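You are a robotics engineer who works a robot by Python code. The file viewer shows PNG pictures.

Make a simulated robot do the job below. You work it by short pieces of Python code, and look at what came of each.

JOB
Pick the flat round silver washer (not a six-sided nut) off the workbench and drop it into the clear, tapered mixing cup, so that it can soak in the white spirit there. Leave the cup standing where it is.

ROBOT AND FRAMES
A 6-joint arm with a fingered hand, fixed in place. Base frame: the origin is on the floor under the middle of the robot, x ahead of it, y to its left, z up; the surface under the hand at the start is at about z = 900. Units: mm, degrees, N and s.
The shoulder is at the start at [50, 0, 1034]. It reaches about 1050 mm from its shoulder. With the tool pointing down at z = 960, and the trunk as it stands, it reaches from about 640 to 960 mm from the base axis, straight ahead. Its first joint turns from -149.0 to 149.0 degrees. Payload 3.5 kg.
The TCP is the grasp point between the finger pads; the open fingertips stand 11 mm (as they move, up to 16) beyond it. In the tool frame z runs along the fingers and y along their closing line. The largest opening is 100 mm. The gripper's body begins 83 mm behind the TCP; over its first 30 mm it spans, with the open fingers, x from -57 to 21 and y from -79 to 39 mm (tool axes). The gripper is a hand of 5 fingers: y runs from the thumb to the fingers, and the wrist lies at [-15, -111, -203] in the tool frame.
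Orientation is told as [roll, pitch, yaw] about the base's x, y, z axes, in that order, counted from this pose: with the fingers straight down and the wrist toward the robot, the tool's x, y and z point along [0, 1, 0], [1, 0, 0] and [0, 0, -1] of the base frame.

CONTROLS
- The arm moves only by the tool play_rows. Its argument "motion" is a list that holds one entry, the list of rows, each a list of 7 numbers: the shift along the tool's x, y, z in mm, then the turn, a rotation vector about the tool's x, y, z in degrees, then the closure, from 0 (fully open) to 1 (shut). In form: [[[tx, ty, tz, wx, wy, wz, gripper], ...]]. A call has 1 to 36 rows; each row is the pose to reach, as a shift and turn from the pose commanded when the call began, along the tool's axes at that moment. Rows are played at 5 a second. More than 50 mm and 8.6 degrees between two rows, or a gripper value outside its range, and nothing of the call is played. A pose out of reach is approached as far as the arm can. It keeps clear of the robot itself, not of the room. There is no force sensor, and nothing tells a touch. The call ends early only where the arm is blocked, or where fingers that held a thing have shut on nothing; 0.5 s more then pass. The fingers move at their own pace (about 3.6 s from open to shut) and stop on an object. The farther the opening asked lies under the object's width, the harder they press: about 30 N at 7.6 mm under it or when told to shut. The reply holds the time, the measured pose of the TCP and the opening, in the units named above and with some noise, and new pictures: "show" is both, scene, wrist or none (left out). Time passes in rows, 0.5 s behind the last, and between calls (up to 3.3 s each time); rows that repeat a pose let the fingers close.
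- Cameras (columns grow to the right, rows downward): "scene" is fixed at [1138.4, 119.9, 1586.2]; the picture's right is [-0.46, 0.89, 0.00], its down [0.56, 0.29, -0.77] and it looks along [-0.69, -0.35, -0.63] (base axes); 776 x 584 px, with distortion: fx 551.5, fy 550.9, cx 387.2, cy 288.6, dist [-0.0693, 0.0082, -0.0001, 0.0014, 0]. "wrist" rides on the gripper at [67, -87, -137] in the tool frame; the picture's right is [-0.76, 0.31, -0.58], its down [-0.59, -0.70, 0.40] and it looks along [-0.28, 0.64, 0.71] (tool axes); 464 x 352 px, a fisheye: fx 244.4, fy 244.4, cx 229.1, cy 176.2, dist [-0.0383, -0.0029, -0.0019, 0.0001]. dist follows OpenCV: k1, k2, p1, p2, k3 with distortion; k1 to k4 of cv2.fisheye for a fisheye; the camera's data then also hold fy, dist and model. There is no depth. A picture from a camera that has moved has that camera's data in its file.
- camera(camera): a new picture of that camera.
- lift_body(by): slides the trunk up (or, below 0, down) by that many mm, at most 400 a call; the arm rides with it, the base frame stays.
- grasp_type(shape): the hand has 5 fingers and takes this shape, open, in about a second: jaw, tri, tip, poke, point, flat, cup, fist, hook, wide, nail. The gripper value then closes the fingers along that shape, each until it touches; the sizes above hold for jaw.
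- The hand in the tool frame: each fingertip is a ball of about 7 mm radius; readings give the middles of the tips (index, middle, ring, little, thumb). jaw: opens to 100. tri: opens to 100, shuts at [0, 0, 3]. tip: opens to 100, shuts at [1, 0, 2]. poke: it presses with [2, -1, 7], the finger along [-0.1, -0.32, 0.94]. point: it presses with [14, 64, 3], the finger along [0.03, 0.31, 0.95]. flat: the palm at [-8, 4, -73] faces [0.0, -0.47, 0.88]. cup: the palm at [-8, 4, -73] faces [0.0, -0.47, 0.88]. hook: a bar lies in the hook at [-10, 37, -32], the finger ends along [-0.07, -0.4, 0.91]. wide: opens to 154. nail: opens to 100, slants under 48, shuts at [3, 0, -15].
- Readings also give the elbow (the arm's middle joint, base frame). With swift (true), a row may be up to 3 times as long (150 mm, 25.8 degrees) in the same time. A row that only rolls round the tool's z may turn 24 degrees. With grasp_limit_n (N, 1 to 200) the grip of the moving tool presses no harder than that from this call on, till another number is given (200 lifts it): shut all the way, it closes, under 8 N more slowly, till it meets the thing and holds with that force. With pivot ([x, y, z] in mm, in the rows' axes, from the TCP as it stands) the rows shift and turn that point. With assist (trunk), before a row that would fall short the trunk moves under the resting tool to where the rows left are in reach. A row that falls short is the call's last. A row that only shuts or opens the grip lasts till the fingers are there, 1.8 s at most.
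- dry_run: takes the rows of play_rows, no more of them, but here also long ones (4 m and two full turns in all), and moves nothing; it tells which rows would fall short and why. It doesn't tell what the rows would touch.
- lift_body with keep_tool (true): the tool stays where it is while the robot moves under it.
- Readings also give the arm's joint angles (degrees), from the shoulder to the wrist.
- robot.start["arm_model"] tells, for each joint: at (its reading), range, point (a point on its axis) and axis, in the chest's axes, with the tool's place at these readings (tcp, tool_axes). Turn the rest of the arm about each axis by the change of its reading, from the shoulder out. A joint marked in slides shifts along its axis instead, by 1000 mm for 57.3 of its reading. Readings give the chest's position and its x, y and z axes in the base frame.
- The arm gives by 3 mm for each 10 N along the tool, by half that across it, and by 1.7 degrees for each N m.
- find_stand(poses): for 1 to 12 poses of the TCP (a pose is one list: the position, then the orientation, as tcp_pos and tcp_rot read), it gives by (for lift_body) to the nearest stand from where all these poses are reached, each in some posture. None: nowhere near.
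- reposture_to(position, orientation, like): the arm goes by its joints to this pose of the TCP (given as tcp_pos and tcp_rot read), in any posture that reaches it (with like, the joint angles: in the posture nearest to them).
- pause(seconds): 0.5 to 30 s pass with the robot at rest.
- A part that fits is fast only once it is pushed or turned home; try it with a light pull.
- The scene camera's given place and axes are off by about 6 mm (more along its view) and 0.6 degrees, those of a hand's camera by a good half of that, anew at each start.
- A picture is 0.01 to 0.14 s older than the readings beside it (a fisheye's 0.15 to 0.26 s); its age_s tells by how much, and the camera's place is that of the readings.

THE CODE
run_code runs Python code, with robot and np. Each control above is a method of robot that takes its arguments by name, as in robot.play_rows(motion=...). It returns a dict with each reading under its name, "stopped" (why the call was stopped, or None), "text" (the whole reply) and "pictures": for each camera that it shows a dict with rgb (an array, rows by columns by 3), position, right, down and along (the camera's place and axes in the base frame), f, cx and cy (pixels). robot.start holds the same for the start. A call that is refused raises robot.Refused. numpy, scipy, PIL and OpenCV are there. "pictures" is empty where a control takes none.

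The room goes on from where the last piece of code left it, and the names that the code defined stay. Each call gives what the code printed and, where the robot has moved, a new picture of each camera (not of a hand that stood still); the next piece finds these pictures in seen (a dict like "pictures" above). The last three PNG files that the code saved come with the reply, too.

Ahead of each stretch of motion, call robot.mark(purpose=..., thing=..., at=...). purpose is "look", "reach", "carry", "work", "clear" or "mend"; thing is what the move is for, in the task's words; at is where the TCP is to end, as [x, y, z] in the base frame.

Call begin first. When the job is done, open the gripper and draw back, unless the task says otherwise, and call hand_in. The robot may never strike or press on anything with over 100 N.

Request:
begin()

```text
The code runs in /workdir/runs/start0.
time_s: 0.0
tcp_pos: [684.3, -287.4, 1283.9]
tcp_rot: [0.1, 0.0, 0.0]
finger_gap: 99.8
shape: jaw
fingertips: [[5.7, 55.0, -0.6], [-10.8, 57.0, 4.2], [-28.1, 56.4, -0.3], [-43.7, 53.3, -21.1], [-0.1, -57.6, 3.1]]
joint angles: [30.0, 126.8, 0.0, 15.8, 17.5, -93.5, -23.6]
elbow: [504.7, -263.6, 1428.4]
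trunk travel left (down, up): [-529.0, 181.0]
chest position: [-0.4, 0.4, 1033.4]
chest axes: [[1.0, 0.0004, 0.0007], [-0.0004, 1.0, 0.0], [-0.0007, 0.0, 1.0]]
at 0 s; pictures: scene, wrist
```

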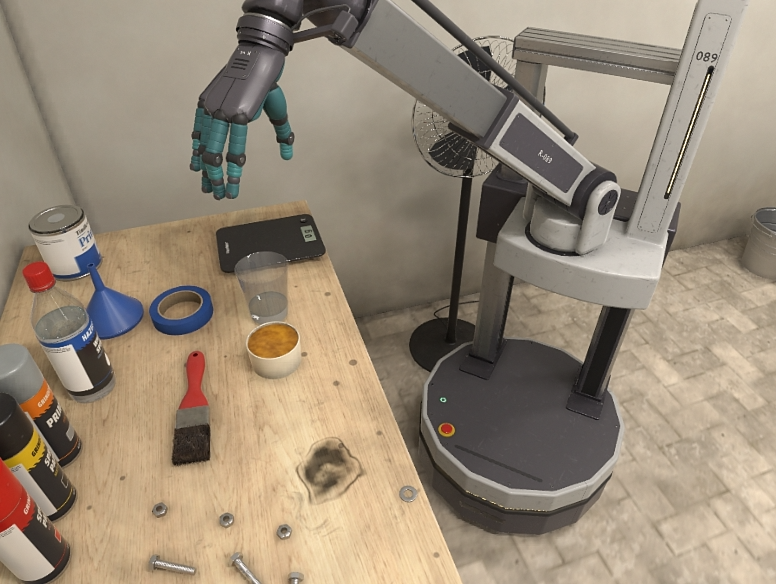

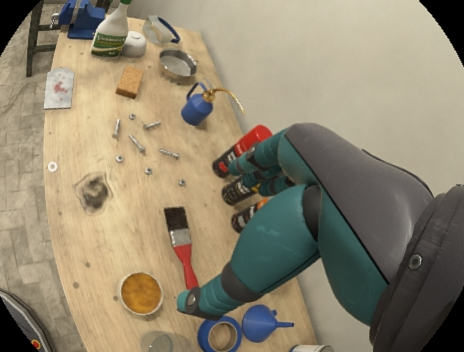

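```python
import cv2, json
from PIL import Image
st=robot.start
for k,v in st.items():
    if k not in('pictures',): print(k, v)
for c,p in st['pictures'].items():
    print(c,{k:v for k,v in p.items() if k!='rgb'})
def crop(p,x0,y0,x1,y1,s,name):
    im=Image.fromarray(p['rgb'][y0:y1,x0:x1]).resize(((x1-x0)*s,(y1-y0)*s),Image.BICUBIC); im.save(name)
S0=st['pictures']['scene'];W0=st['pictures']['wrist']
crop(S0,368,460,448,530,10,'a.png')
crop(S0,200,230,340,390,6,'b.png')
crop(W0,0,0,464,352,3,'c.png')
```

```text
stopped None
text time_s: 0.0
tcp_pos: [684.3, -287.4, 1283.9]
tcp_rot: [0.1, 0.0, 0.0]
finger_gap: 99.8
shape: jaw
fingertips: [[5.7, 55.0, -0.6], [-10.8, 57.0, 4.2], [-28.1, 56.4, -0.3], [-43.7, 53.3, -21.1], [-0.1, -57.6, 3.1]]
joint angles: [30.0, 126.8, 0.0, 15.8, 17.5, -93.5, -23.6]
elbow: [504.7, -263.6, 1428.4]
trunk travel left (down, up): [-529.0, 181.0]
chest position: [-0.4, 0.4, 1033.4]
chest axes: [[1.0, 0.0004, 0.0007], [-0.0004, 1.0, 0.0], [-0.0007, 0.0, 1.0]]
time_s 0.0
tcp_pos [684.3, -287.4, 1283.9]
tcp_rot [0.1, 0.0, 0.0]
finger_gap 99.8
shape jaw
fingertips [[5.7, 55.0, -0.6], [-10.8, 57.0, 4.2], [-28.1, 56.4, -0.3], [-43.7, 53.3, -21.1], [-0.1, -57.6, 3.1]]
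joint angles [30.0, 126.8, 0.0, 15.8, 17.5, -93.5, -23.6]
elbow [504.7, -263.6, 1428.4]
trunk travel left (down, up) [-529.0, 181.0]
chest position [-0.4, 0.4, 1033.4]
chest axes [[1.0, 0.0004, 0.0007], [-0.0004, 1.0, 0.0], [-0.0007, 0.0, 1.0]]
arm_model {'at': [29.95, 126.85, 0.0, 15.79, 17.54, -93.53, -23.6], 'range': [[-147.0, 147.0], [38.0, 138.0], [0.0, 0.0], [0.0, 19.0], [-164.0, 164.0], [-115.0, 115.0], [-172.0, 172.0]], 'point': [[50.6, 0.0, -129.7], [50.7, 0.0, 0.3], [300.4, -143.8, 216.0], [505.5, -261.9, 393.2], [505.5, -261.9, 393.2], [574.9, -301.9, 453.1], [614.0, -301.9, 401.1]], 'axis': [[-0.0007, 0.0, -1.0], [-0.4993, -0.8664, 0.0003], [0.0, 0.0, 0.0], [0.6937, -0.3995, 0.5993], [0.6937, -0.3995, 0.5993], [-0.3197, -0.9164, -0.2409], [0.6014, 0.0002, -0.7989]], 'slides': [False, False, False, True, False, False, False], 'tcp': [686.0, -286.8, 250.1], 'tool_axes': [[-0.0002, 1.0, 0.0002], [1.0, 0.0002, -0.0005], [-0.0005, 0.0002, -1.0]]}
scene {'position': array([1138.4,  119.9, 1586.2]), 'right': array([-0.4573,  0.8893,  0.    ]), 'down': array([ 0.5643,  0.2902, -0.7729]), 'along': array([-0.6873, -0.3535, -0.6346]), 'f': 551.5, 'cx': 387.2, 'cy': 288.6, 'fy': 550.9, 'dist': array([-0.0693,  0.0082, -0.0001,  0.0014,  0.    ]), 'model': 'radial', 'age_s': 0.043}
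wrist {'position': array([ 598.2, -219.6, 1421.1]), 'right': array([ 0.3072, -0.7566,  0.5772]), 'down': array([-0.7021, -0.5896, -0.3992]), 'along': array([ 0.6424, -0.2826, -0.7124]), 'f': 244.4, 'cx': 229.1, 'cy': 176.2, 'fy': 244.4, 'dist': array([-0.0383, -0.0029, -0.0019,  0.0001]), 'model': 'fisheye', 'age_s': 0.192}
at 0 s; pictures: a.png, b.png, c.png
```

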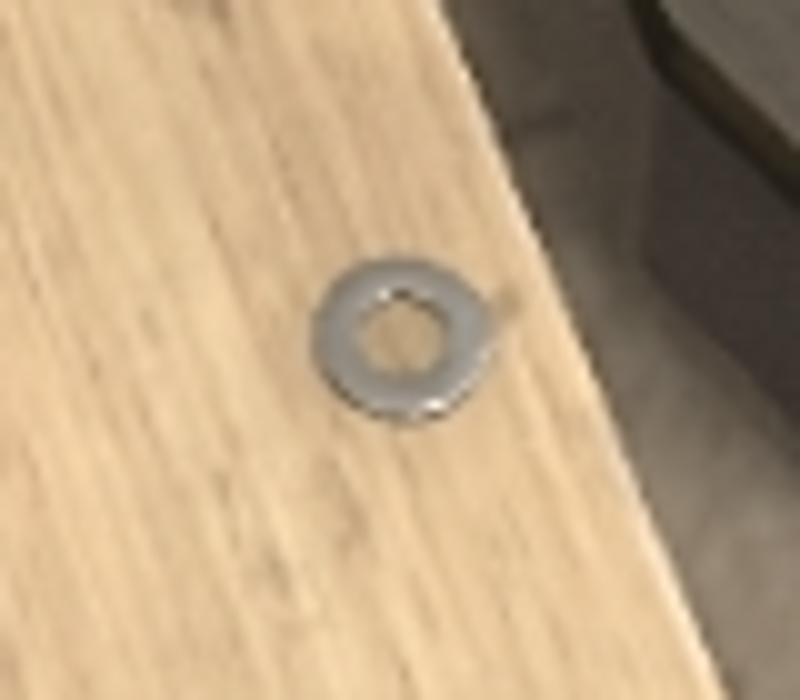

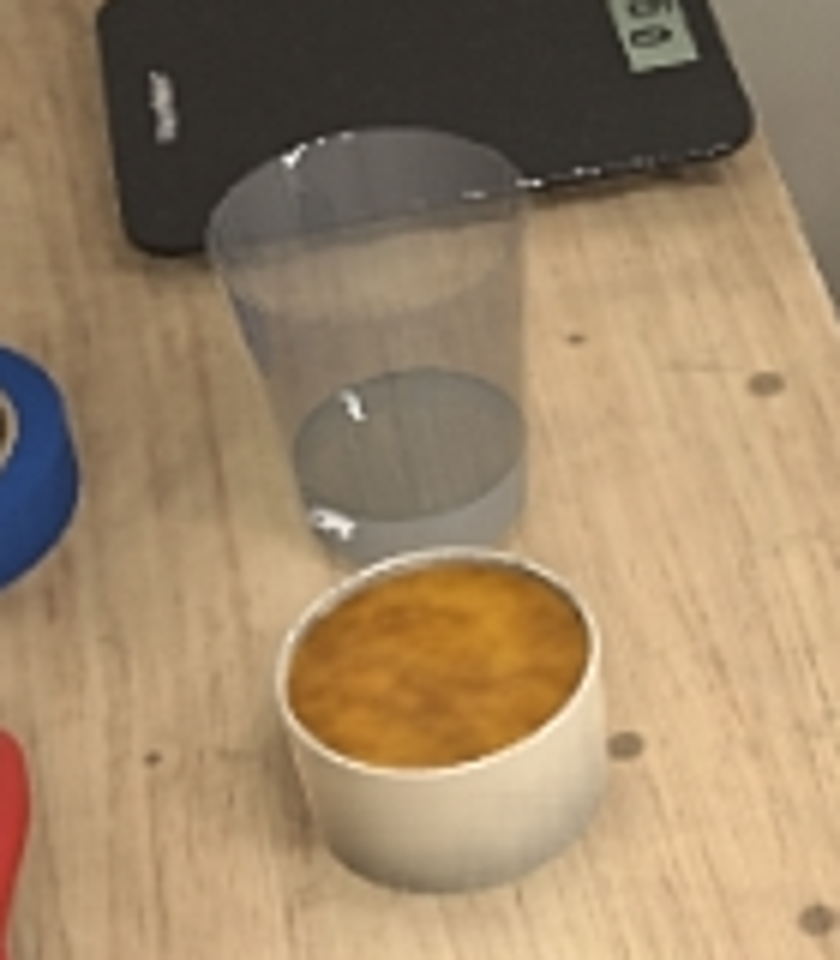

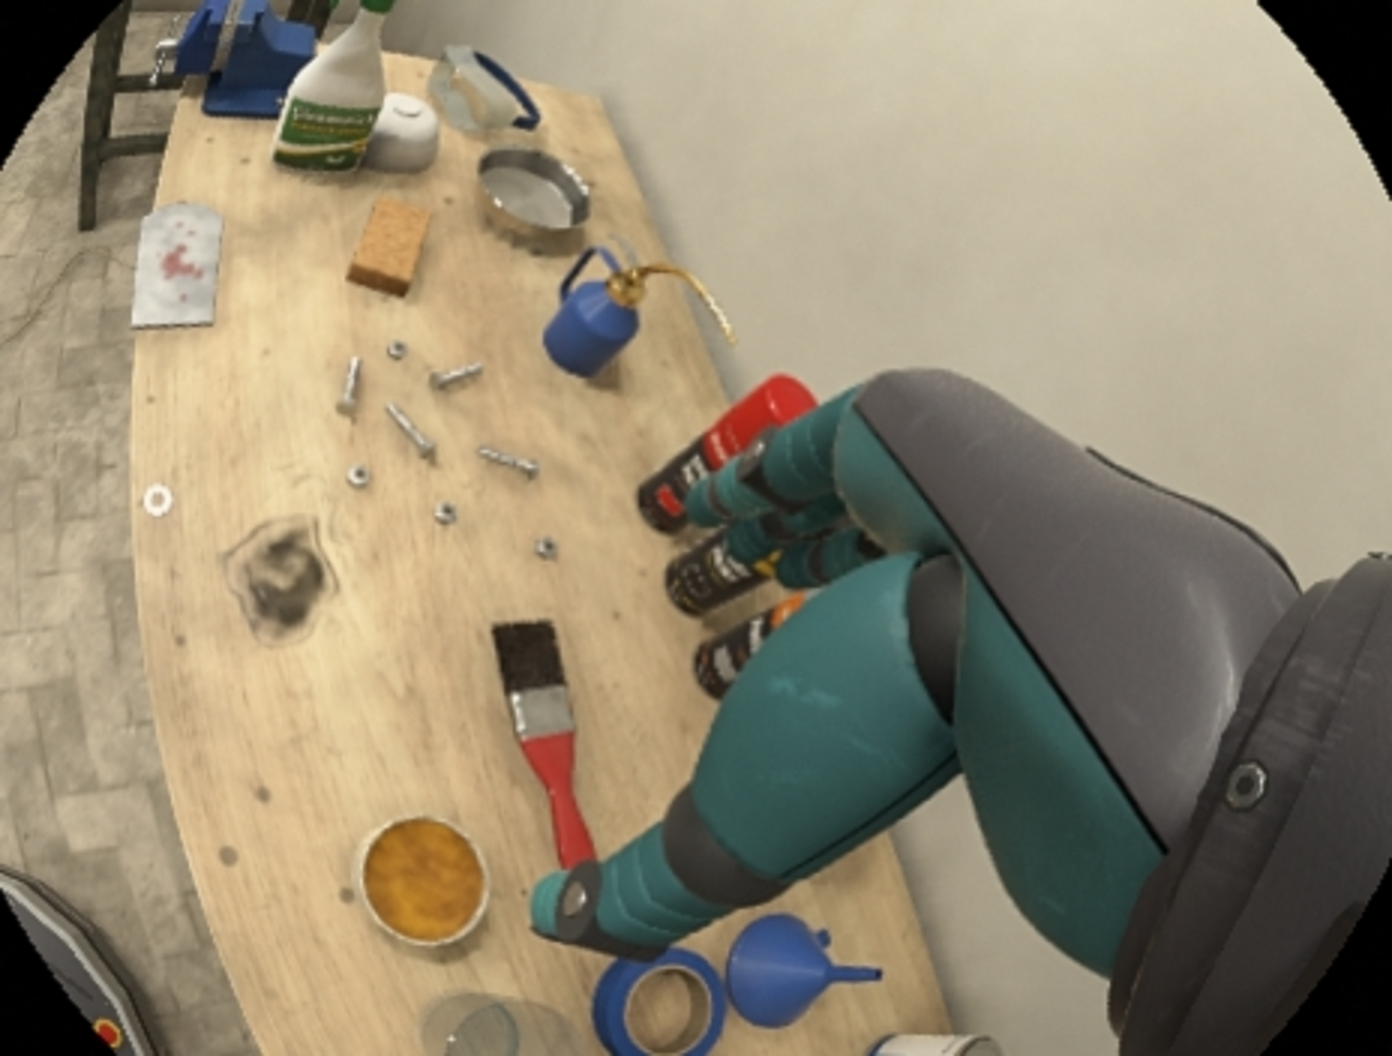

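```python
from scipy.spatial.transform import Rotation as Rot
from scipy.optimize import least_squares
def Kmat(p): return np.array([[p['f'],0,p['cx']],[0,p['fy'],p['cy']],[0,0,1.]])
def camR(p):
    M=np.array([p['right'],p['down'],p['along']]).T
    u,_,vt=np.linalg.svd(M); return u@vt
def ray(p,uv):
    pt=np.array([[uv]],float)
    if p['model']=='fisheye': n=cv2.fisheye.undistortPoints(pt,Kmat(p),np.array(p['dist'],float))[0,0]
    else: n=cv2.undistortPoints(pt,Kmat(p),np.array(p['dist'],float))[0,0]
    d=camR(p)@np.array([n[0],n[1],1.]); return np.array(p['position'],float),d/np.linalg.norm(d)
def proj(p,X):
    X=np.atleast_2d(np.array(X,float)); Xc=(X-p['position'])@camR(p)
    if p['model']=='fisheye':
        r=np.hypot(Xc[:,0],Xc[:,1]); th=np.arctan2(r,Xc[:,2]); k=p['dist']
        td=th*(1+k[0]*th**2+k[1]*th**4+k[2]*th**6+k[3]*th**8)
        return np.c_[p['cx']+p['f']*td*Xc[:,0]/r,p['cy']+p['fy']*td*Xc[:,1]/r]
    return cv2.projectPoints(Xc,np.zeros(3),np.zeros(3),Kmat(p),np.array(p['dist'],float))[0][:,0]
def onz(p,uv,z):
    o,d=ray(p,uv); return o+d*(z-o[2])/d[2]
def tri(*obs):
    A=np.zeros((3,3));b=np.zeros(3);rs=[ray(p,uv) for p,uv in obs]
    for o,d in rs:
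        M=np.eye(3)-np.outer(d,d);A+=M;b+=M@o
    X=np.linalg.solve(A,b)
    return X,[np.linalg.norm(np.cross(X-o,d)) for o,d in rs]
np.set_printoptions(precision=2,suppress=True)
crop(S0,140,490,320,584,6,'a.png')
crop(W0,40,100,200,200,7,'b.png')
pairs={'washer':((368+40.3-.5,460+33.8-.5),(157.5/3-.5,500/3-.5)),
'nut1':((160,510),(546/3-.5,547/3-.5)),'nut2':((226.5,520),(445/3-.5,514/3-.5)),'nut3':((284,531),(358/3-.5,476/3-.5)),
'knot1':((200+625/6-.5,230+745/6-.5),(347/3-.5,894/3-.5)),'knot2':((200+817/6-.5,230+919/6-.5),(262/3-.5,794/3-.5)),'knot3':((352.5,362),(228/3-.5,855/3-.5)),
'tub':((200+438/6-.5,230+662/6-.5),(422/3-.5,880/3-.5))}
for k,(a,b) in pairs.items():
    print(k,*tri((S0,a),(W0,b)),onz(S0,a,900),onz(W0,b,900))
```

```text
washer [770.05 -34.15 899.28] [np.float64(3.6315194256472103), np.float64(3.631519425647186)] [772.7  -36.87 900.  ] [767.91 -31.29 900.  ]
nut1 [ 950.25 -313.37  903.79] [np.float64(3.198599379852657), np.float64(3.1985993798526566)] [ 950.12 -319.26  900.  ] [ 950.64 -311.19  900.  ]
nut2 [ 917.65 -226.43  901.85] [np.float64(3.638107825512475), np.float64(3.63810782551233)] [ 918.38 -230.98  900.  ] [ 916.48 -223.37  900.  ]
nut3 [ 894.75 -150.09  903.97] [np.float64(3.917791852630812), np.float64(3.9177918526307676)] [ 895.07 -155.27  900.  ] [ 894.69 -146.29  900.  ]
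knot1 [ 616.31 -307.02  899.51] [np.float64(2.786203013697207), np.float64(2.7862030136971145)] [ 617.74 -309.37  900.  ] [ 614.89 -304.5   900.  ]
knot2 [ 645.69 -223.85  898.93] [np.float64(3.669226027269197), np.float64(3.6692260272692834)] [ 648.27 -226.51  900.  ] [ 643.63 -220.75  900.  ]
knot3 [ 593.26 -222.99  898.77] [np.float64(3.1661670732366716), np.float64(3.1661670732366254)] [ 595.97 -225.02  900.  ] [ 591.56 -220.33  900.  ]
tub [ 649.59 -339.68  946.67] [np.float64(3.7589904166650427), np.float64(3.758990416665113)] [ 615.02 -377.38  900.  ] [ 652.6  -347.74  900.  ]
at 0 s; pictures: a.png, b.png
```

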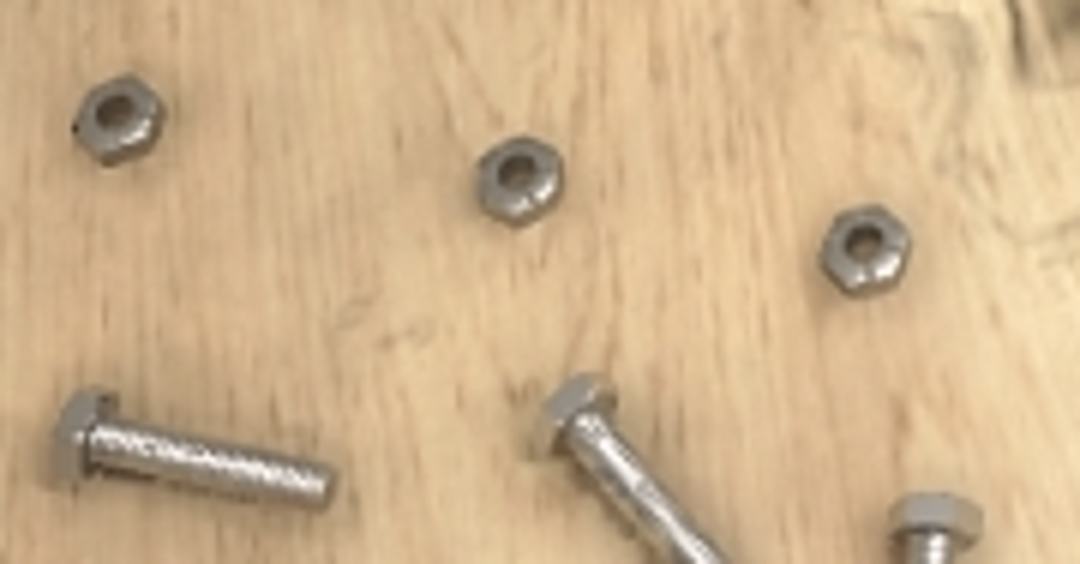

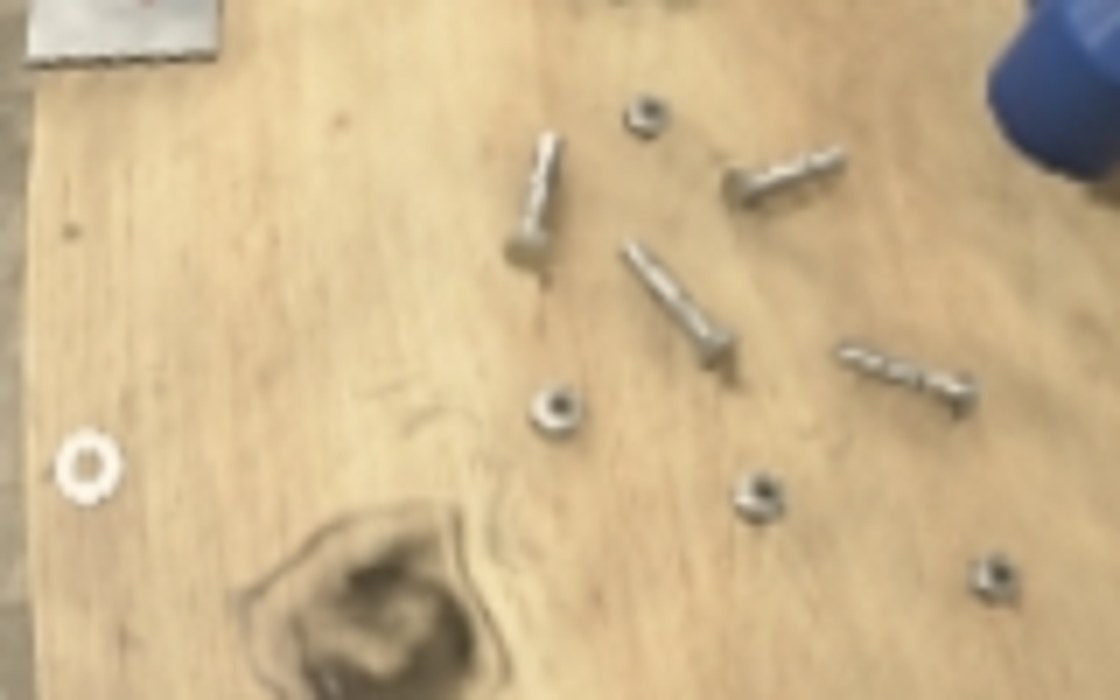

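```python
def topview(p,x0,x1,y0,y1,s,z=900):
    xs=np.arange(x1,x0,-1/s); ys=np.arange(y1,y0,-1/s)
    X,Y=np.meshgrid(xs,ys,indexing='ij')
    uv=proj(p,np.c_[X.ravel(),Y.ravel(),np.full(X.size,z)]).reshape(*X.shape,2).astype(np.float32)
    return cv2.remap(p['rgb'],uv[...,0],uv[...,1],cv2.INTER_CUBIC)
Image.fromarray(np.vstack([topview(S0,400,1200,-700,400,.8),topview(W0,400,1200,-700,400,.8)])).save('a.png')
for uv in [(31.0,33.8),(49.6,33.5),(40,25.6),(40.5,42.2),(43.5,0),(72.5,70)]:
    print(onz(S0,(368+uv[0]-.5,460+uv[1]-.5),901))
# cup fit
rim=np.array([(208,235),(240,185),(295,153),(390,127),(470,140),(522,195),(500,255),(440,298),(350,317),(270,310),(225,280)])/6+[199.5,229.5]
liq=np.array([(295,460),(320,412),(420,369),(490,385),(524,430),(495,485),(400,520),(330,505)])/6+[199.5,229.5]
bot=np.array([(312,525),(335,556),(360,568),(505,545),(523,510)])/6+[199.5,229.5]
def fitc(p,pts,z):
    P=np.array([onz(p,u,z)[:2] for u in pts])
    r=least_squares(lambda c:np.linalg.norm(P-c[:2],axis=1)-c[2],[*P.mean(0),30]); return r.x,np.std(r.fun)
print('bot',fitc(S0,bot,900))
for z in (910,920,930): print('liq',z,fitc(S0,liq,z))
for z in (990,1000,1010,1020): print('rim',z,fitc(S0,rim,z))
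crop(W0,110,290,230,352,8,'b.png')
```

```text
[779.   -47.86 901.  ]
[767.07 -25.6  901.  ]
[762.21 -42.38 901.  ]
[784.33 -31.02 901.  ]
[723.15 -55.57 901.  ]
[800.9   22.63 901.  ]
bot (array([ 560.31, -423.95,   33.34]), np.float64(0.8410575513064681))
liq 910 (array([ 547.31, -436.09,   35.57]), np.float64(0.4880619192895724))
liq 920 (array([ 556.05, -427.87,   35.04]), np.float64(0.4808442038312254))
liq 930 (array([ 564.79, -419.64,   34.51]), np.float64(0.4736264883729693))
rim 990 (array([ 540.25, -443.81,   46.87]), np.float64(0.9628017748008335))
rim 1000 (array([ 550.28, -434.36,   46.09]), np.float64(0.9466528017246586))
rim 1010 (array([ 560.31, -424.9 ,   45.3 ]), np.float64(0.9305038286485121))
rim 1020 (array([ 570.35, -415.45,   44.51]), np.float64(0.9143548555723644))
at 0 s; pictures: a.png, b.png
```

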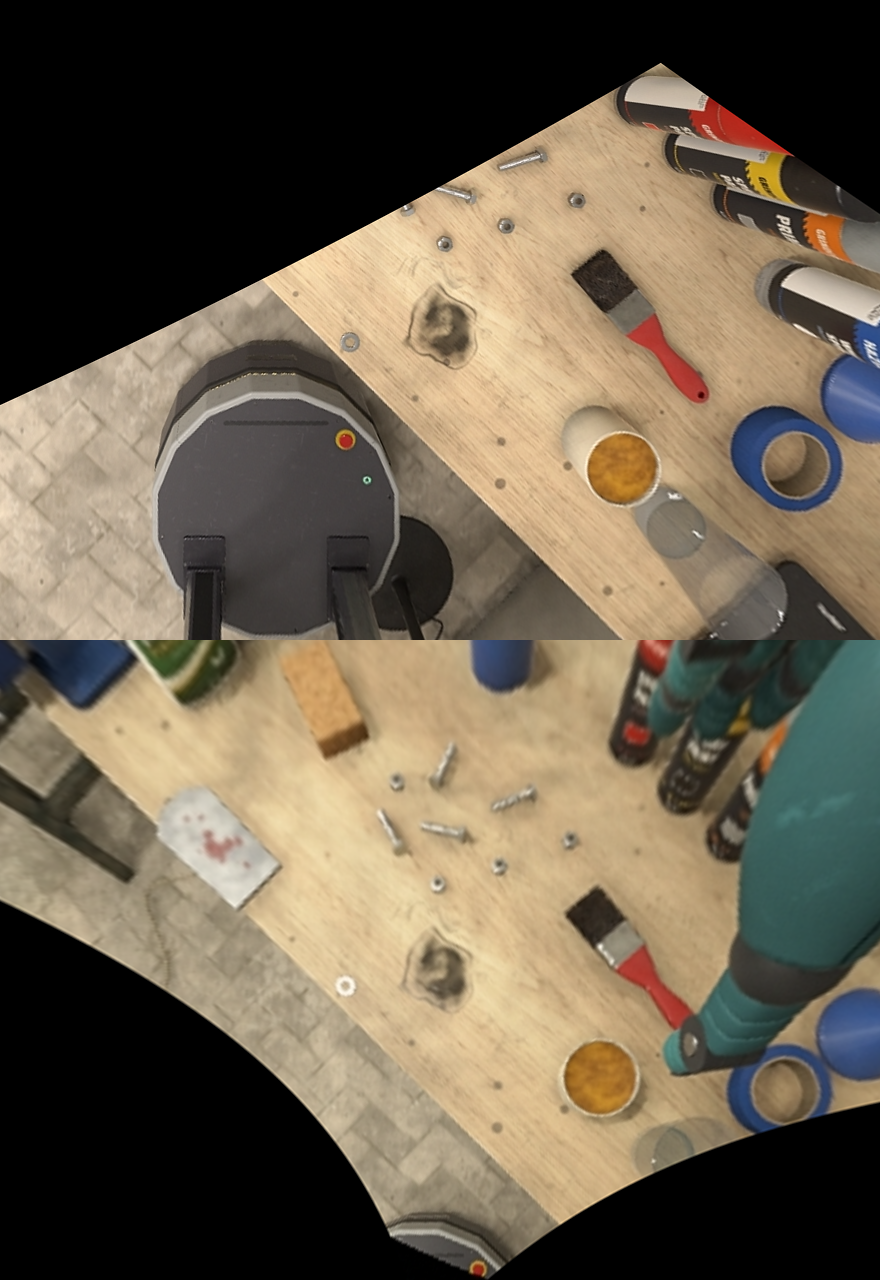

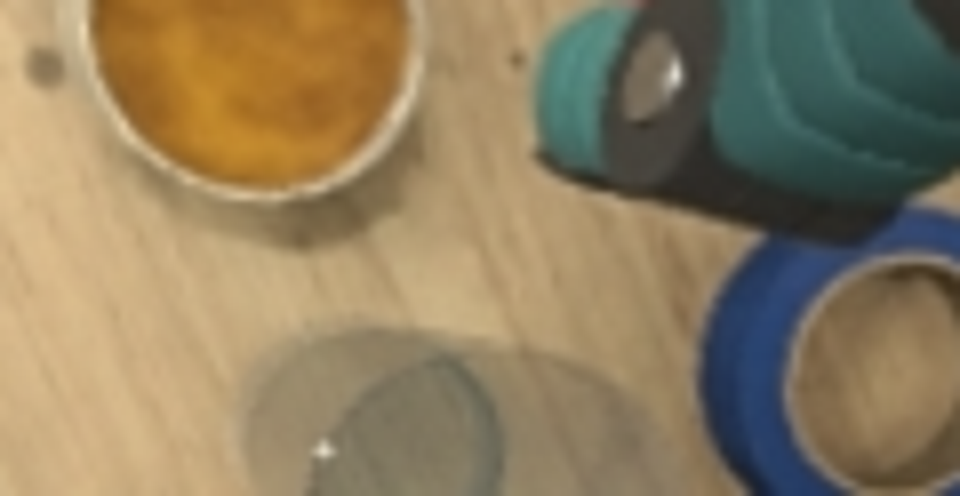

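```python
R0=np.array([[0,1,0],[1,0,0],[0,0,-1.]]).T
def Rof(rpy): return Rot.from_euler('xyz',rpy,degrees=True).as_matrix()@R0
def mkrows(p0,r0,poses):
    Ra=Rof(r0);rows=[]
    for p,r,g in poses:
        t=Ra.T@(np.array(p,float)-p0); w=Rot.from_matrix(Ra.T@Rof(r)).as_rotvec(degrees=True)
        rows.append([*map(float,t),*map(float,w),float(g)])
    return rows
cp=np.array(st['tcp_pos']);cr=np.array([0,0,0.])
ps=[([770,-34,970],[0,0,45],.6),([770,-34,900],[0,0,45],.6),([770,-34,1060],[0,0,45],.6),([558,-422,1060],[0,0,0],.6),([558,-422,1010],[0,0,0],.6)]
print(robot.dry_run(motion=[mkrows(cp,cr,ps)])['text'])
print(robot.find_stand(poses=[[*p,*r] for p,r,g in ps])['text'])
for yaw in (45,20,0,-20,-37):
    print(yaw,robot.dry_run(motion=[mkrows(cp,cr,ps[:3]+[([660,-230,1060],[0,0,(yaw+45)/2],.6),([558,-422,1060],[0,0,yaw],.6),([558,-422,1000],[0,0,yaw],.6)])])['text'])
```

```text
every row is in reach
fingertips at the last pose, as now bent (base frame): [[614.0, -415.0, 1011.0], [616.0, -432.0, 1007.0], [616.0, -449.0, 1011.0], [612.0, -464.0, 1032.0], [501.0, -421.0, 1008.0]]
by: 100.0
45 would fall short: row 4, 5, 6 (row 4: the arm would meet the robot's body; short by 88.0 mm and 0.0 degrees; the last pose is in reach with the trunk moved by 150.0 mm; with assist the robot looks for a place from which the rows are in reach)
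fingertips at the last pose, as now bent (base frame): [[594.0, -378.0, 1001.0], [607.0, -389.0, 997.0], [619.0, -401.0, 1001.0], [627.0, -414.0, 1022.0], [518.0, -462.0, 998.0]]
20 would fall short: row 5, 6 (row 5: the arm would meet the robot's body; short by 66.0 mm and 3.0 degrees; the last pose is in reach with the trunk moved by 50.0 mm; with assist the robot looks for a place from which the rows are in reach)
fingertips at the last pose, as now bent (base frame): [[609.0, -397.0, 1001.0], [616.0, -412.0, 997.0], [622.0, -428.0, 1001.0], [623.0, -444.0, 1022.0], [504.0, -441.0, 998.0]]
0 every row is in reach
fingertips at the last pose, as now bent (base frame): [[614.0, -415.0, 1001.0], [616.0, -432.0, 997.0], [616.0, -449.0, 1001.0], [612.0, -464.0, 1022.0], [501.0, -421.0, 998.0]]
-20 every row is in reach
fingertips at the last pose, as now bent (base frame): [[613.0, -435.0, 1001.0], [609.0, -451.0, 997.0], [603.0, -467.0, 1001.0], [594.0, -480.0, 1022.0], [504.0, -402.0, 998.0]]
-37 every row is in reach
fingertips at the last pose, as now bent (base frame): [[606.0, -450.0, 1001.0], [598.0, -464.0, 997.0], [588.0, -478.0, 1001.0], [575.0, -488.0, 1022.0], [513.0, -387.0, 998.0]]
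at 0 s; pictures: scene, wrist
```

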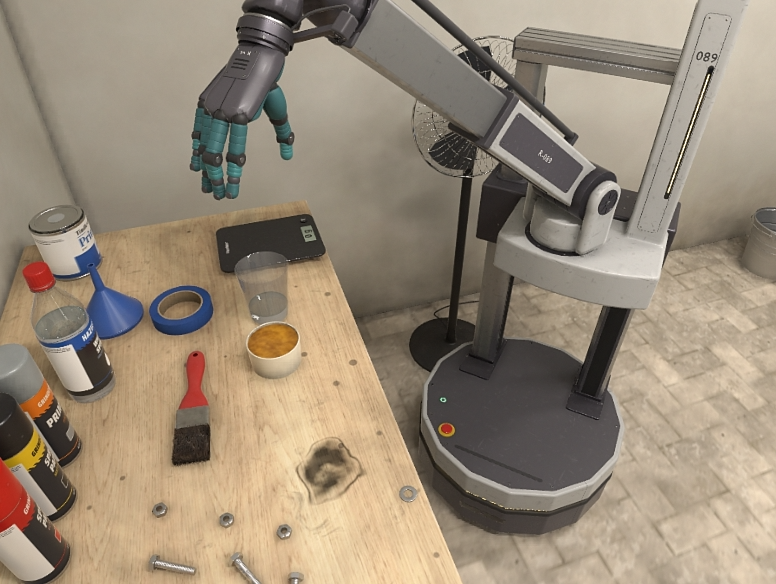

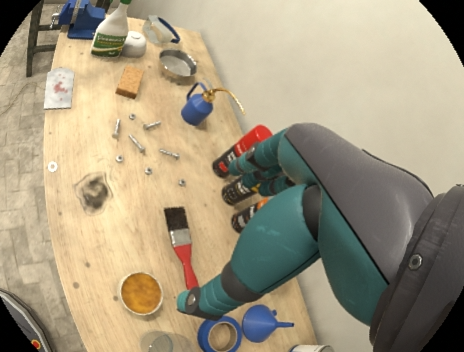

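```python
def ease(n):
    t=np.arange(1,n+1)/n; return t*t*(3-2*t)
def line(p0,r0,g0,p1,r1,g1,n):
    p0,r0,p1,r1=[np.array(a,float) for a in (p0,r0,p1,r1)]
    return [(p0+(p1-p0)*s,r0+(r1-r0)*s,g0+(g1-g0)*(i+1)/n) for i,s in enumerate(ease(n))]
path=line(cp,cr,0,[771,-36,960],[0,0,45],.64,16)
print(robot.dry_run(motion=[mkrows(cp,cr,path+line([771,-36,960],[0,0,45],.64,[771,-36,885],[0,0,45],.64,6))])['text'])
for dx,dy in ((10,10),(-10,-10),(10,-10),(-10,10)):
    print(robot.dry_run(motion=[mkrows(cp,cr,path+line([771,-36,960],[0,0,45],.64,[771+dx,-36+dy,885],[0,0,45],.64,6))])['text'][:200])
print(robot.find_stand(poses=[[771,-36,960,0,0,45],[771,-36,890,0,0,45]])['text'])
print(robot.find_stand(poses=[[558,-422,1060,0,0,0],[558,-422,1010,0,0,0]])['text'])
print(robot.find_stand(poses=[[558,-422,1060,0,0,-20],[558,-422,1010,0,0,-20]])['text'])
```

```text
every row is in reach
fingertips at the last pose, as now bent (base frame): [[807.0, 8.0, 886.0], [820.0, -3.0, 882.0], [832.0, -15.0, 886.0], [840.0, -28.0, 907.0], [731.0, -76.0, 883.0]]
every row is in reach
fingertips at the last pose, as now bent (base frame): [[817.0, 18.0, 886.0], [830.0, 7.0, 882.0], [842.0, -5.0, 886.0], [850.0, -18.0, 907.0], [741.0, -66.0, 883.0]]
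every row is in reach
fingertips at the last pose, as now bent (base frame): [[797.0, -2.0, 886.0], [810.0, -13.0, 882.0], [822.0, -25.0, 886.0], [830.0, -38.0, 907.0], [721.0, -86.0, 883.0]]
every row is in reach
fingertips at the last pose, as now bent (base frame): [[817.0, -2.0, 886.0], [830.0, -13.0, 882.0], [842.0, -25.0, 886.0], [850.0, -38.0, 907.0], [741.0, -86.0, 883.0]]
every row is in reach
fingertips at the last pose, as now bent (base frame): [[797.0, 18.0, 886.0], [810.0, 7.0, 882.0], [822.0, -5.0, 886.0], [830.0, -18.0, 907.0], [721.0, -66.0, 883.0]]
by: 100.0
by: 0.0
by: 0.0
at 0 s; pictures: scene, wrist
```

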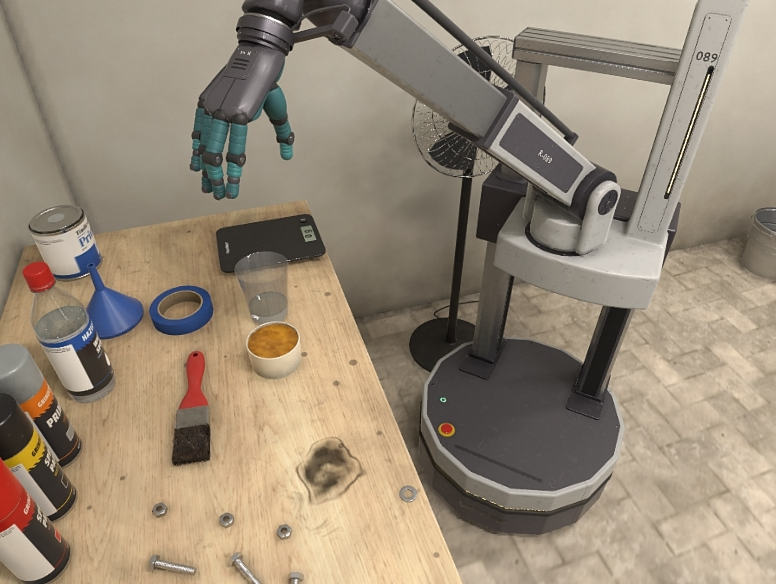

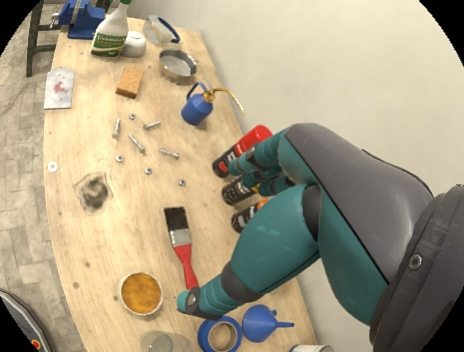

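```python
for yaw in (20,25,30,35,40,45):
    print(yaw,[robot.find_stand(poses=[[771,-36,z,0,0,yaw]])['text'] for z in (890,960,1020)])
for yaw in (50,55,60):
    print(yaw,robot.dry_run(motion=[mkrows(cp,cr,line(cp,cr,0,[771,-36,960],[0,0,yaw],.64,16))])['text'][:200])
```

```text
20 ['by: 0.0', 'by: 0.0', 'by: 0.0']
25 ['by: 0.0', 'by: 0.0', 'by: 100.0']
30 ['by: 0.0', 'by: 0.0', 'by: 100.0']
35 ['by: 0.0', 'by: 100.0', 'by: 100.0']
40 ['by: 0.0', 'by: 100.0', 'by: 100.0']
45 ['by: 0.0', 'by: 100.0', 'by: 100.0']
50 every row is in reach
fingertips at the last pose, as now bent (base frame): [[803.0, 11.0, 961.0], [817.0, 1.0, 957.0], [830.0, -10.0, 961.0], [839.0, -22.0, 982.0], [735.0, -80.0, 958.0]]
55 every row is in reach
fingertips at the last pose, as now bent (base frame): [[798.0, 13.0, 961.0], [814.0, 5.0, 957.0], [827.0, -5.0, 961.0], [837.0, -17.0, 982.0], [739.0, -83.0, 958.0]]
60 would fall short: row 16 (row 16: the arm would meet the robot's body; short by 4.0 mm and 1.0 degrees; the last pose is in reach with the trunk moved by 50.0 mm; with assist the robot looks for a pla
at 0 s; pictures: scene, wrist
```

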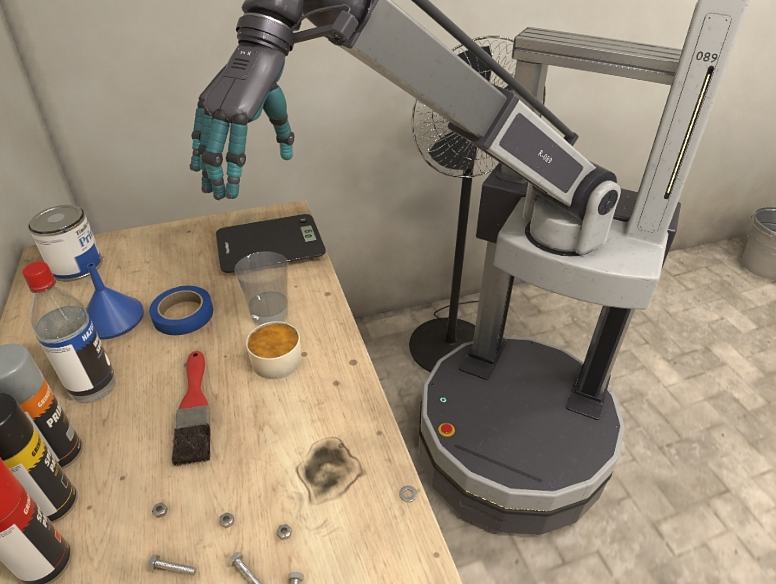

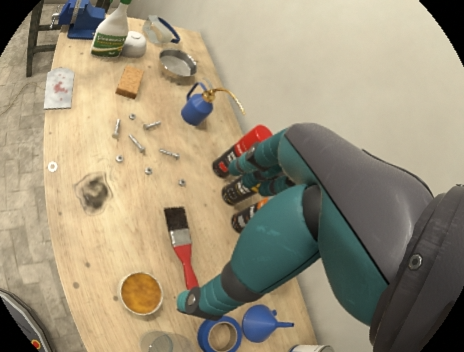

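```python
robot.mark(purpose="reach",thing="flat round silver washer",at=[771,-36,900])
r=robot.grasp_type(shape='nail'); print(r['text'])
def go(path,**kw):
    global cp,cr,cg,last
    last=robot.play_rows(motion=[mkrows(cp,cr,path)],**kw)
    print(last['text'])
    if last['stopped'] is None:
        cp,cr,cg=np.array(path[-1][0],float),np.array(path[-1][1],float),path[-1][2]
    else: print('STOPPED',last['stopped'])
    return last
r=go(line(cp,cr,0,[771,-36,945],[0,0,40],.64,16))
```

```text
time_s: 0.9
tcp_pos: [683.3, -286.6, 1285.5]
tcp_rot: [0.1, -0.1, 0.0]
finger_gap: 99.6
shape: nail
fingertips: [[0.7, 55.3, -0.4], [-9.0, -9.6, -30.1], [-24.1, -15.4, -35.3], [-34.7, -14.3, -42.1], [-0.1, -57.6, 3.1]]
joint angles: [30.0, 126.9, 0.0, 15.8, 17.6, -93.5, -23.6]
elbow: [504.5, -261.6, 1428.3]
trunk travel left (down, up): [-529.0, 181.0]
chest position: [-0.4, 0.4, 1033.4]
chest axes: [[1.0, 0.0, 0.0007], [0.0, 1.0, 0.0], [-0.0007, 0.0, 1.0]]
time_s: 4.6
tcp_pos: [773.3, -35.6, 947.9]
tcp_rot: [0.2, 0.1, 40.0]
finger_gap: 33.0
shape: nail
fingertips: [[3.4, 20.9, -15.4], [-9.4, -13.0, -33.3], [-23.6, -16.4, -41.9], [-33.4, -16.2, -48.6], [1.7, -23.0, -14.7]]
joint angles: [10.3, 99.9, 0.0, 10.8, 28.5, -76.3, -51.2]
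elbow: [598.5, -101.8, 1133.6]
joints allow a turn about the tool's z of: [150.0, -20.0]
trunk travel left (down, up): [-529.0, 181.0]
chest position: [-0.1, 0.8, 1033.4]
chest axes: [[1.0, 0.0, 0.0004], [0.0, 1.0, -0.0004], [-0.0004, 0.0004, 1.0]]
at 5 s; pictures: scene, wrist
```

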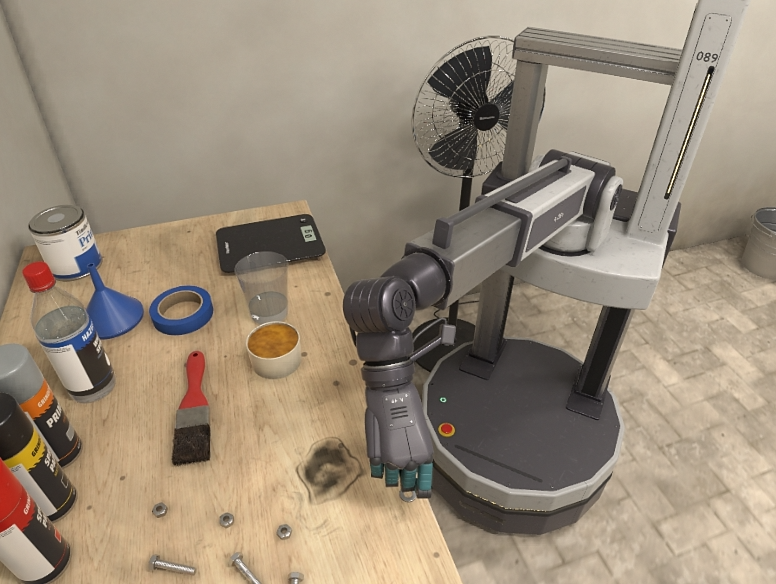

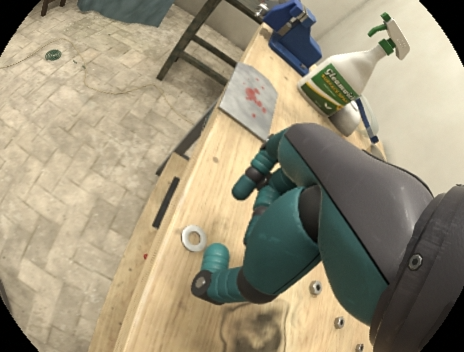

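```python
def still(n=6,cam='wrist'):
    rs=[robot.camera(camera=cam) for i in range(n)]
    return rs
rs=still(4)
print(rs[0]['text'])
for r in rs: 
    p=r['pictures']['wrist']; print(r.get('tcp_pos'),r.get('tcp_rot'),p['position'],p['along'],p['right'])
print(seen['wrist']['position'],seen['wrist']['along'])
W1=dict(rs[-1]['pictures']['wrist']); S1=seen['scene']
for k in ('position','right','down','along'): W1[k]=np.mean([r['pictures']['wrist'][k] for r in rs],0)
W1['rgb']=np.mean([r['pictures']['wrist']['rgb'] for r in rs],0).astype(np.uint8)
crop(W1,160,160,290,310,7,'a.png')
crop(W1,0,0,464,352,3,'b.png')
crop(S1,350,420,460,520,8,'c.png')
```

```text
taken
None None [ 661.9  -38.8 1083.6] [ 0.67  0.2  -0.72] [ 0.72 -0.38  0.57]
None None [ 661.9  -38.8 1083.6] [ 0.67  0.2  -0.72] [ 0.72 -0.38  0.57]
None None [ 661.9  -38.8 1083.6] [ 0.67  0.2  -0.72] [ 0.72 -0.38  0.57]
None None [ 661.9  -38.8 1083.6] [ 0.67  0.2  -0.72] [ 0.72 -0.38  0.57]
[ 661.9  -38.8 1083.6] [ 0.67  0.2  -0.72]
at 5 s; pictures: a.png, b.png, c.png
```

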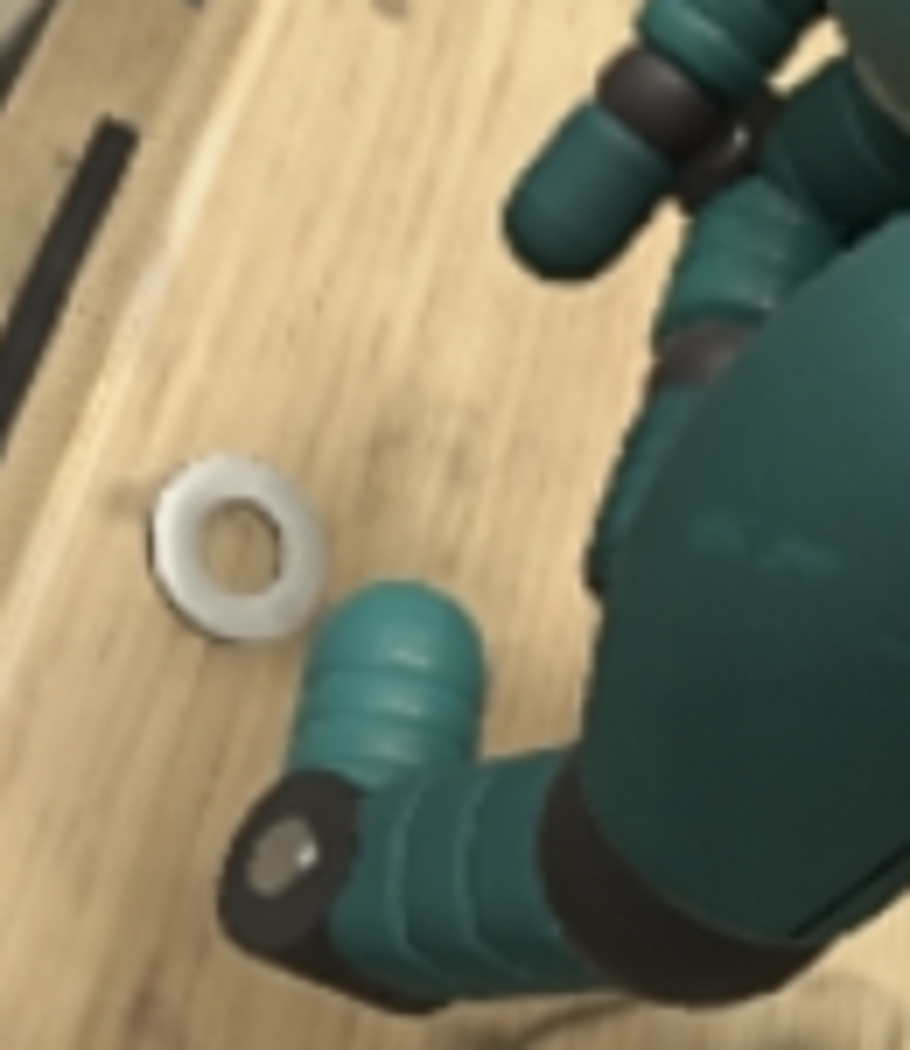

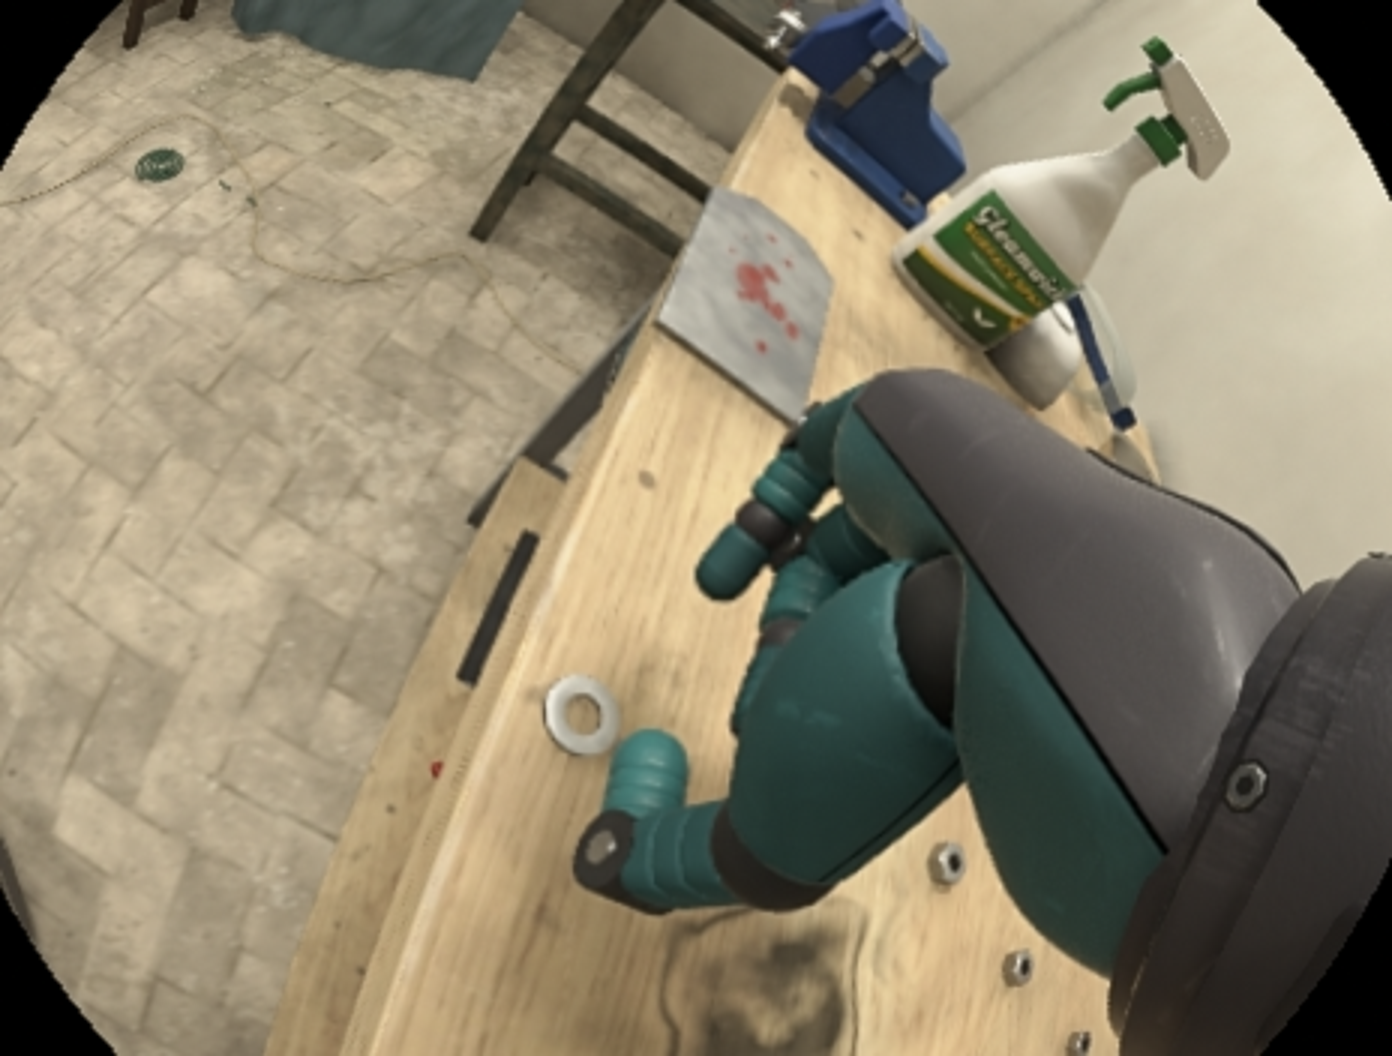

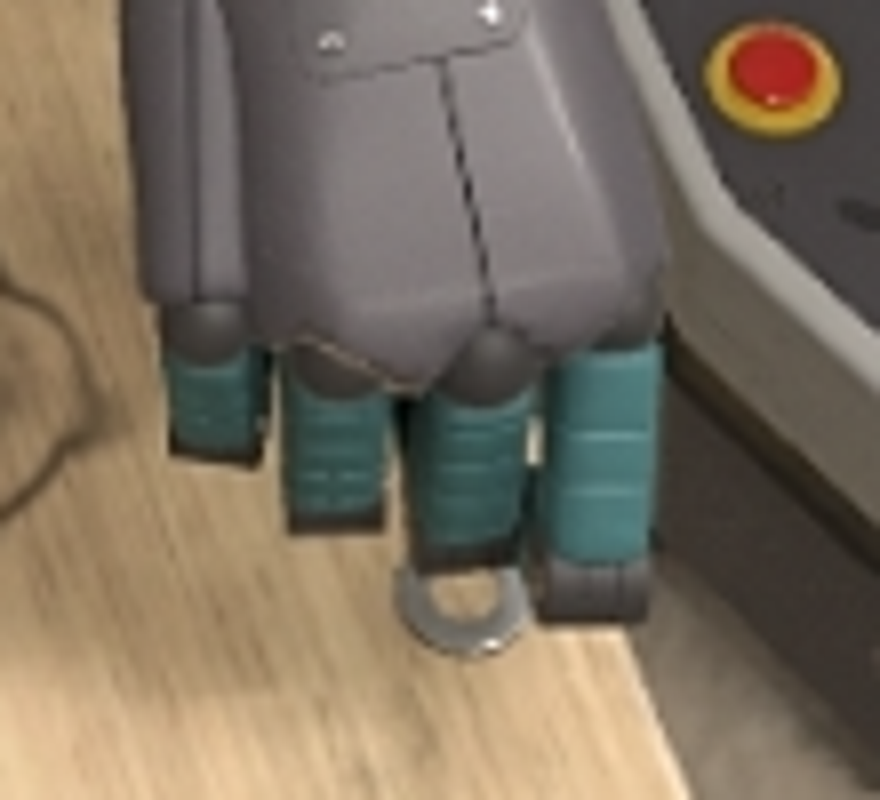

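```python
np.set_printoptions(precision=3,suppress=True)
Rt=Rof(last['tcp_rot']);pt=np.array(last['tcp_pos'])
Rs=Rof(st['tcp_rot']);ps_=np.array(st['tcp_pos'])
mount_p=Rs.T@(W0['position']-ps_); mount_R=Rs.T@camR(W0)
print(mount_p,mount_R.T)
def toolof(W):
    R=camR(W)@mount_R.T; return W['position']-R@mount_p,R
p1,R1=toolof(W1); print(p1,Rot.from_matrix(R1@R0.T).as_euler('xyz',degrees=True))
tips=np.array(last['fingertips'])[[0,4]]
print('tips proj',(proj(W1,p1+tips@R1.T)+.5-[160,160])*7)
tips0=np.array(st['fingertips'])
print('tips0 proj',(proj(W0,ps_+tips0@Rs.T)+.5)*3, proj(S0,ps_+tips0@Rs.T))
wuv=(160+240/7-.5,160+547/7-.5)
for z in (898,900,902.5,905): print(z,onz(W1,wuv,z))
print(tri((W1,wuv),(W0,pairs['washer'][1])),tri((W1,wuv),(S0,pairs['washer'][0])))
Image.fromarray(np.hstack([topview(P,660,960,-260,90,1.5) for P in (S0,W0,W1)])).save('a.png')
def overlay(P,box,s,balls,name):
    x0,y0,x1,y1=box
    im=cv2.resize(P['rgb'][y0:y1,x0:x1],None,fx=s,fy=s,interpolation=cv2.INTER_CUBIC)
    for c,rad in balls:
        d=c-P['position'];d/=np.linalg.norm(d);a=np.cross(d,[0,0,1.]);a/=np.linalg.norm(a);b=np.cross(d,a)
        t=np.linspace(0,2*np.pi,40)
        uv=(proj(P,c+rad*(np.outer(np.cos(t),a)+np.outer(np.sin(t),b)))+.5-[x0,y0])*s
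        cv2.polylines(im,[uv.round().astype(np.int32)],True,(255,0,0),1)
    if name: Image.fromarray(im).save(name)
    return im
overlay(W1,(160,160,290,310),7,[(p1+R1@t,7) for t in tips],'b.png')
overlay(S0,(180,120,310,215),8,[(ps_+Rs@t,7) for t in tips0],'c.png');
```

```text
[  68.039  -86.1   -137.081] [[-0.756  0.307 -0.579]
 [-0.59  -0.702  0.398]
 [-0.284  0.642  0.712]]
[770.841 -35.383 945.926] [ 0.311  0.15  39.924]
tips proj [[598.33  229.64 ]
 [472.634 610.088]]
tips0 proj [[729.746 501.879]
 [762.902 538.   ]
 [813.774 567.521]
 [898.206 579.77 ]
 [588.87  894.434]] [[230.182 190.996]
 [218.415 192.34 ]
 [206.343 185.283]
 [194.06  164.776]
 [285.397 152.971]]
898 [768.804 -34.827 898.   ]
900 [767.652 -34.869 900.   ]
902.5 [766.212 -34.923 902.5  ]
905 [764.772 -34.977 905.   ]
(array([764.812, -34.44 , 906.711]), [np.float64(1.052254217373453), np.float64(1.0522542173736247)]) (array([770.349, -36.257, 896.055]), [np.float64(1.5204479653099392), np.float64(1.5204479653098992)])
at 5 s; pictures: a.png, b.png, c.png
```

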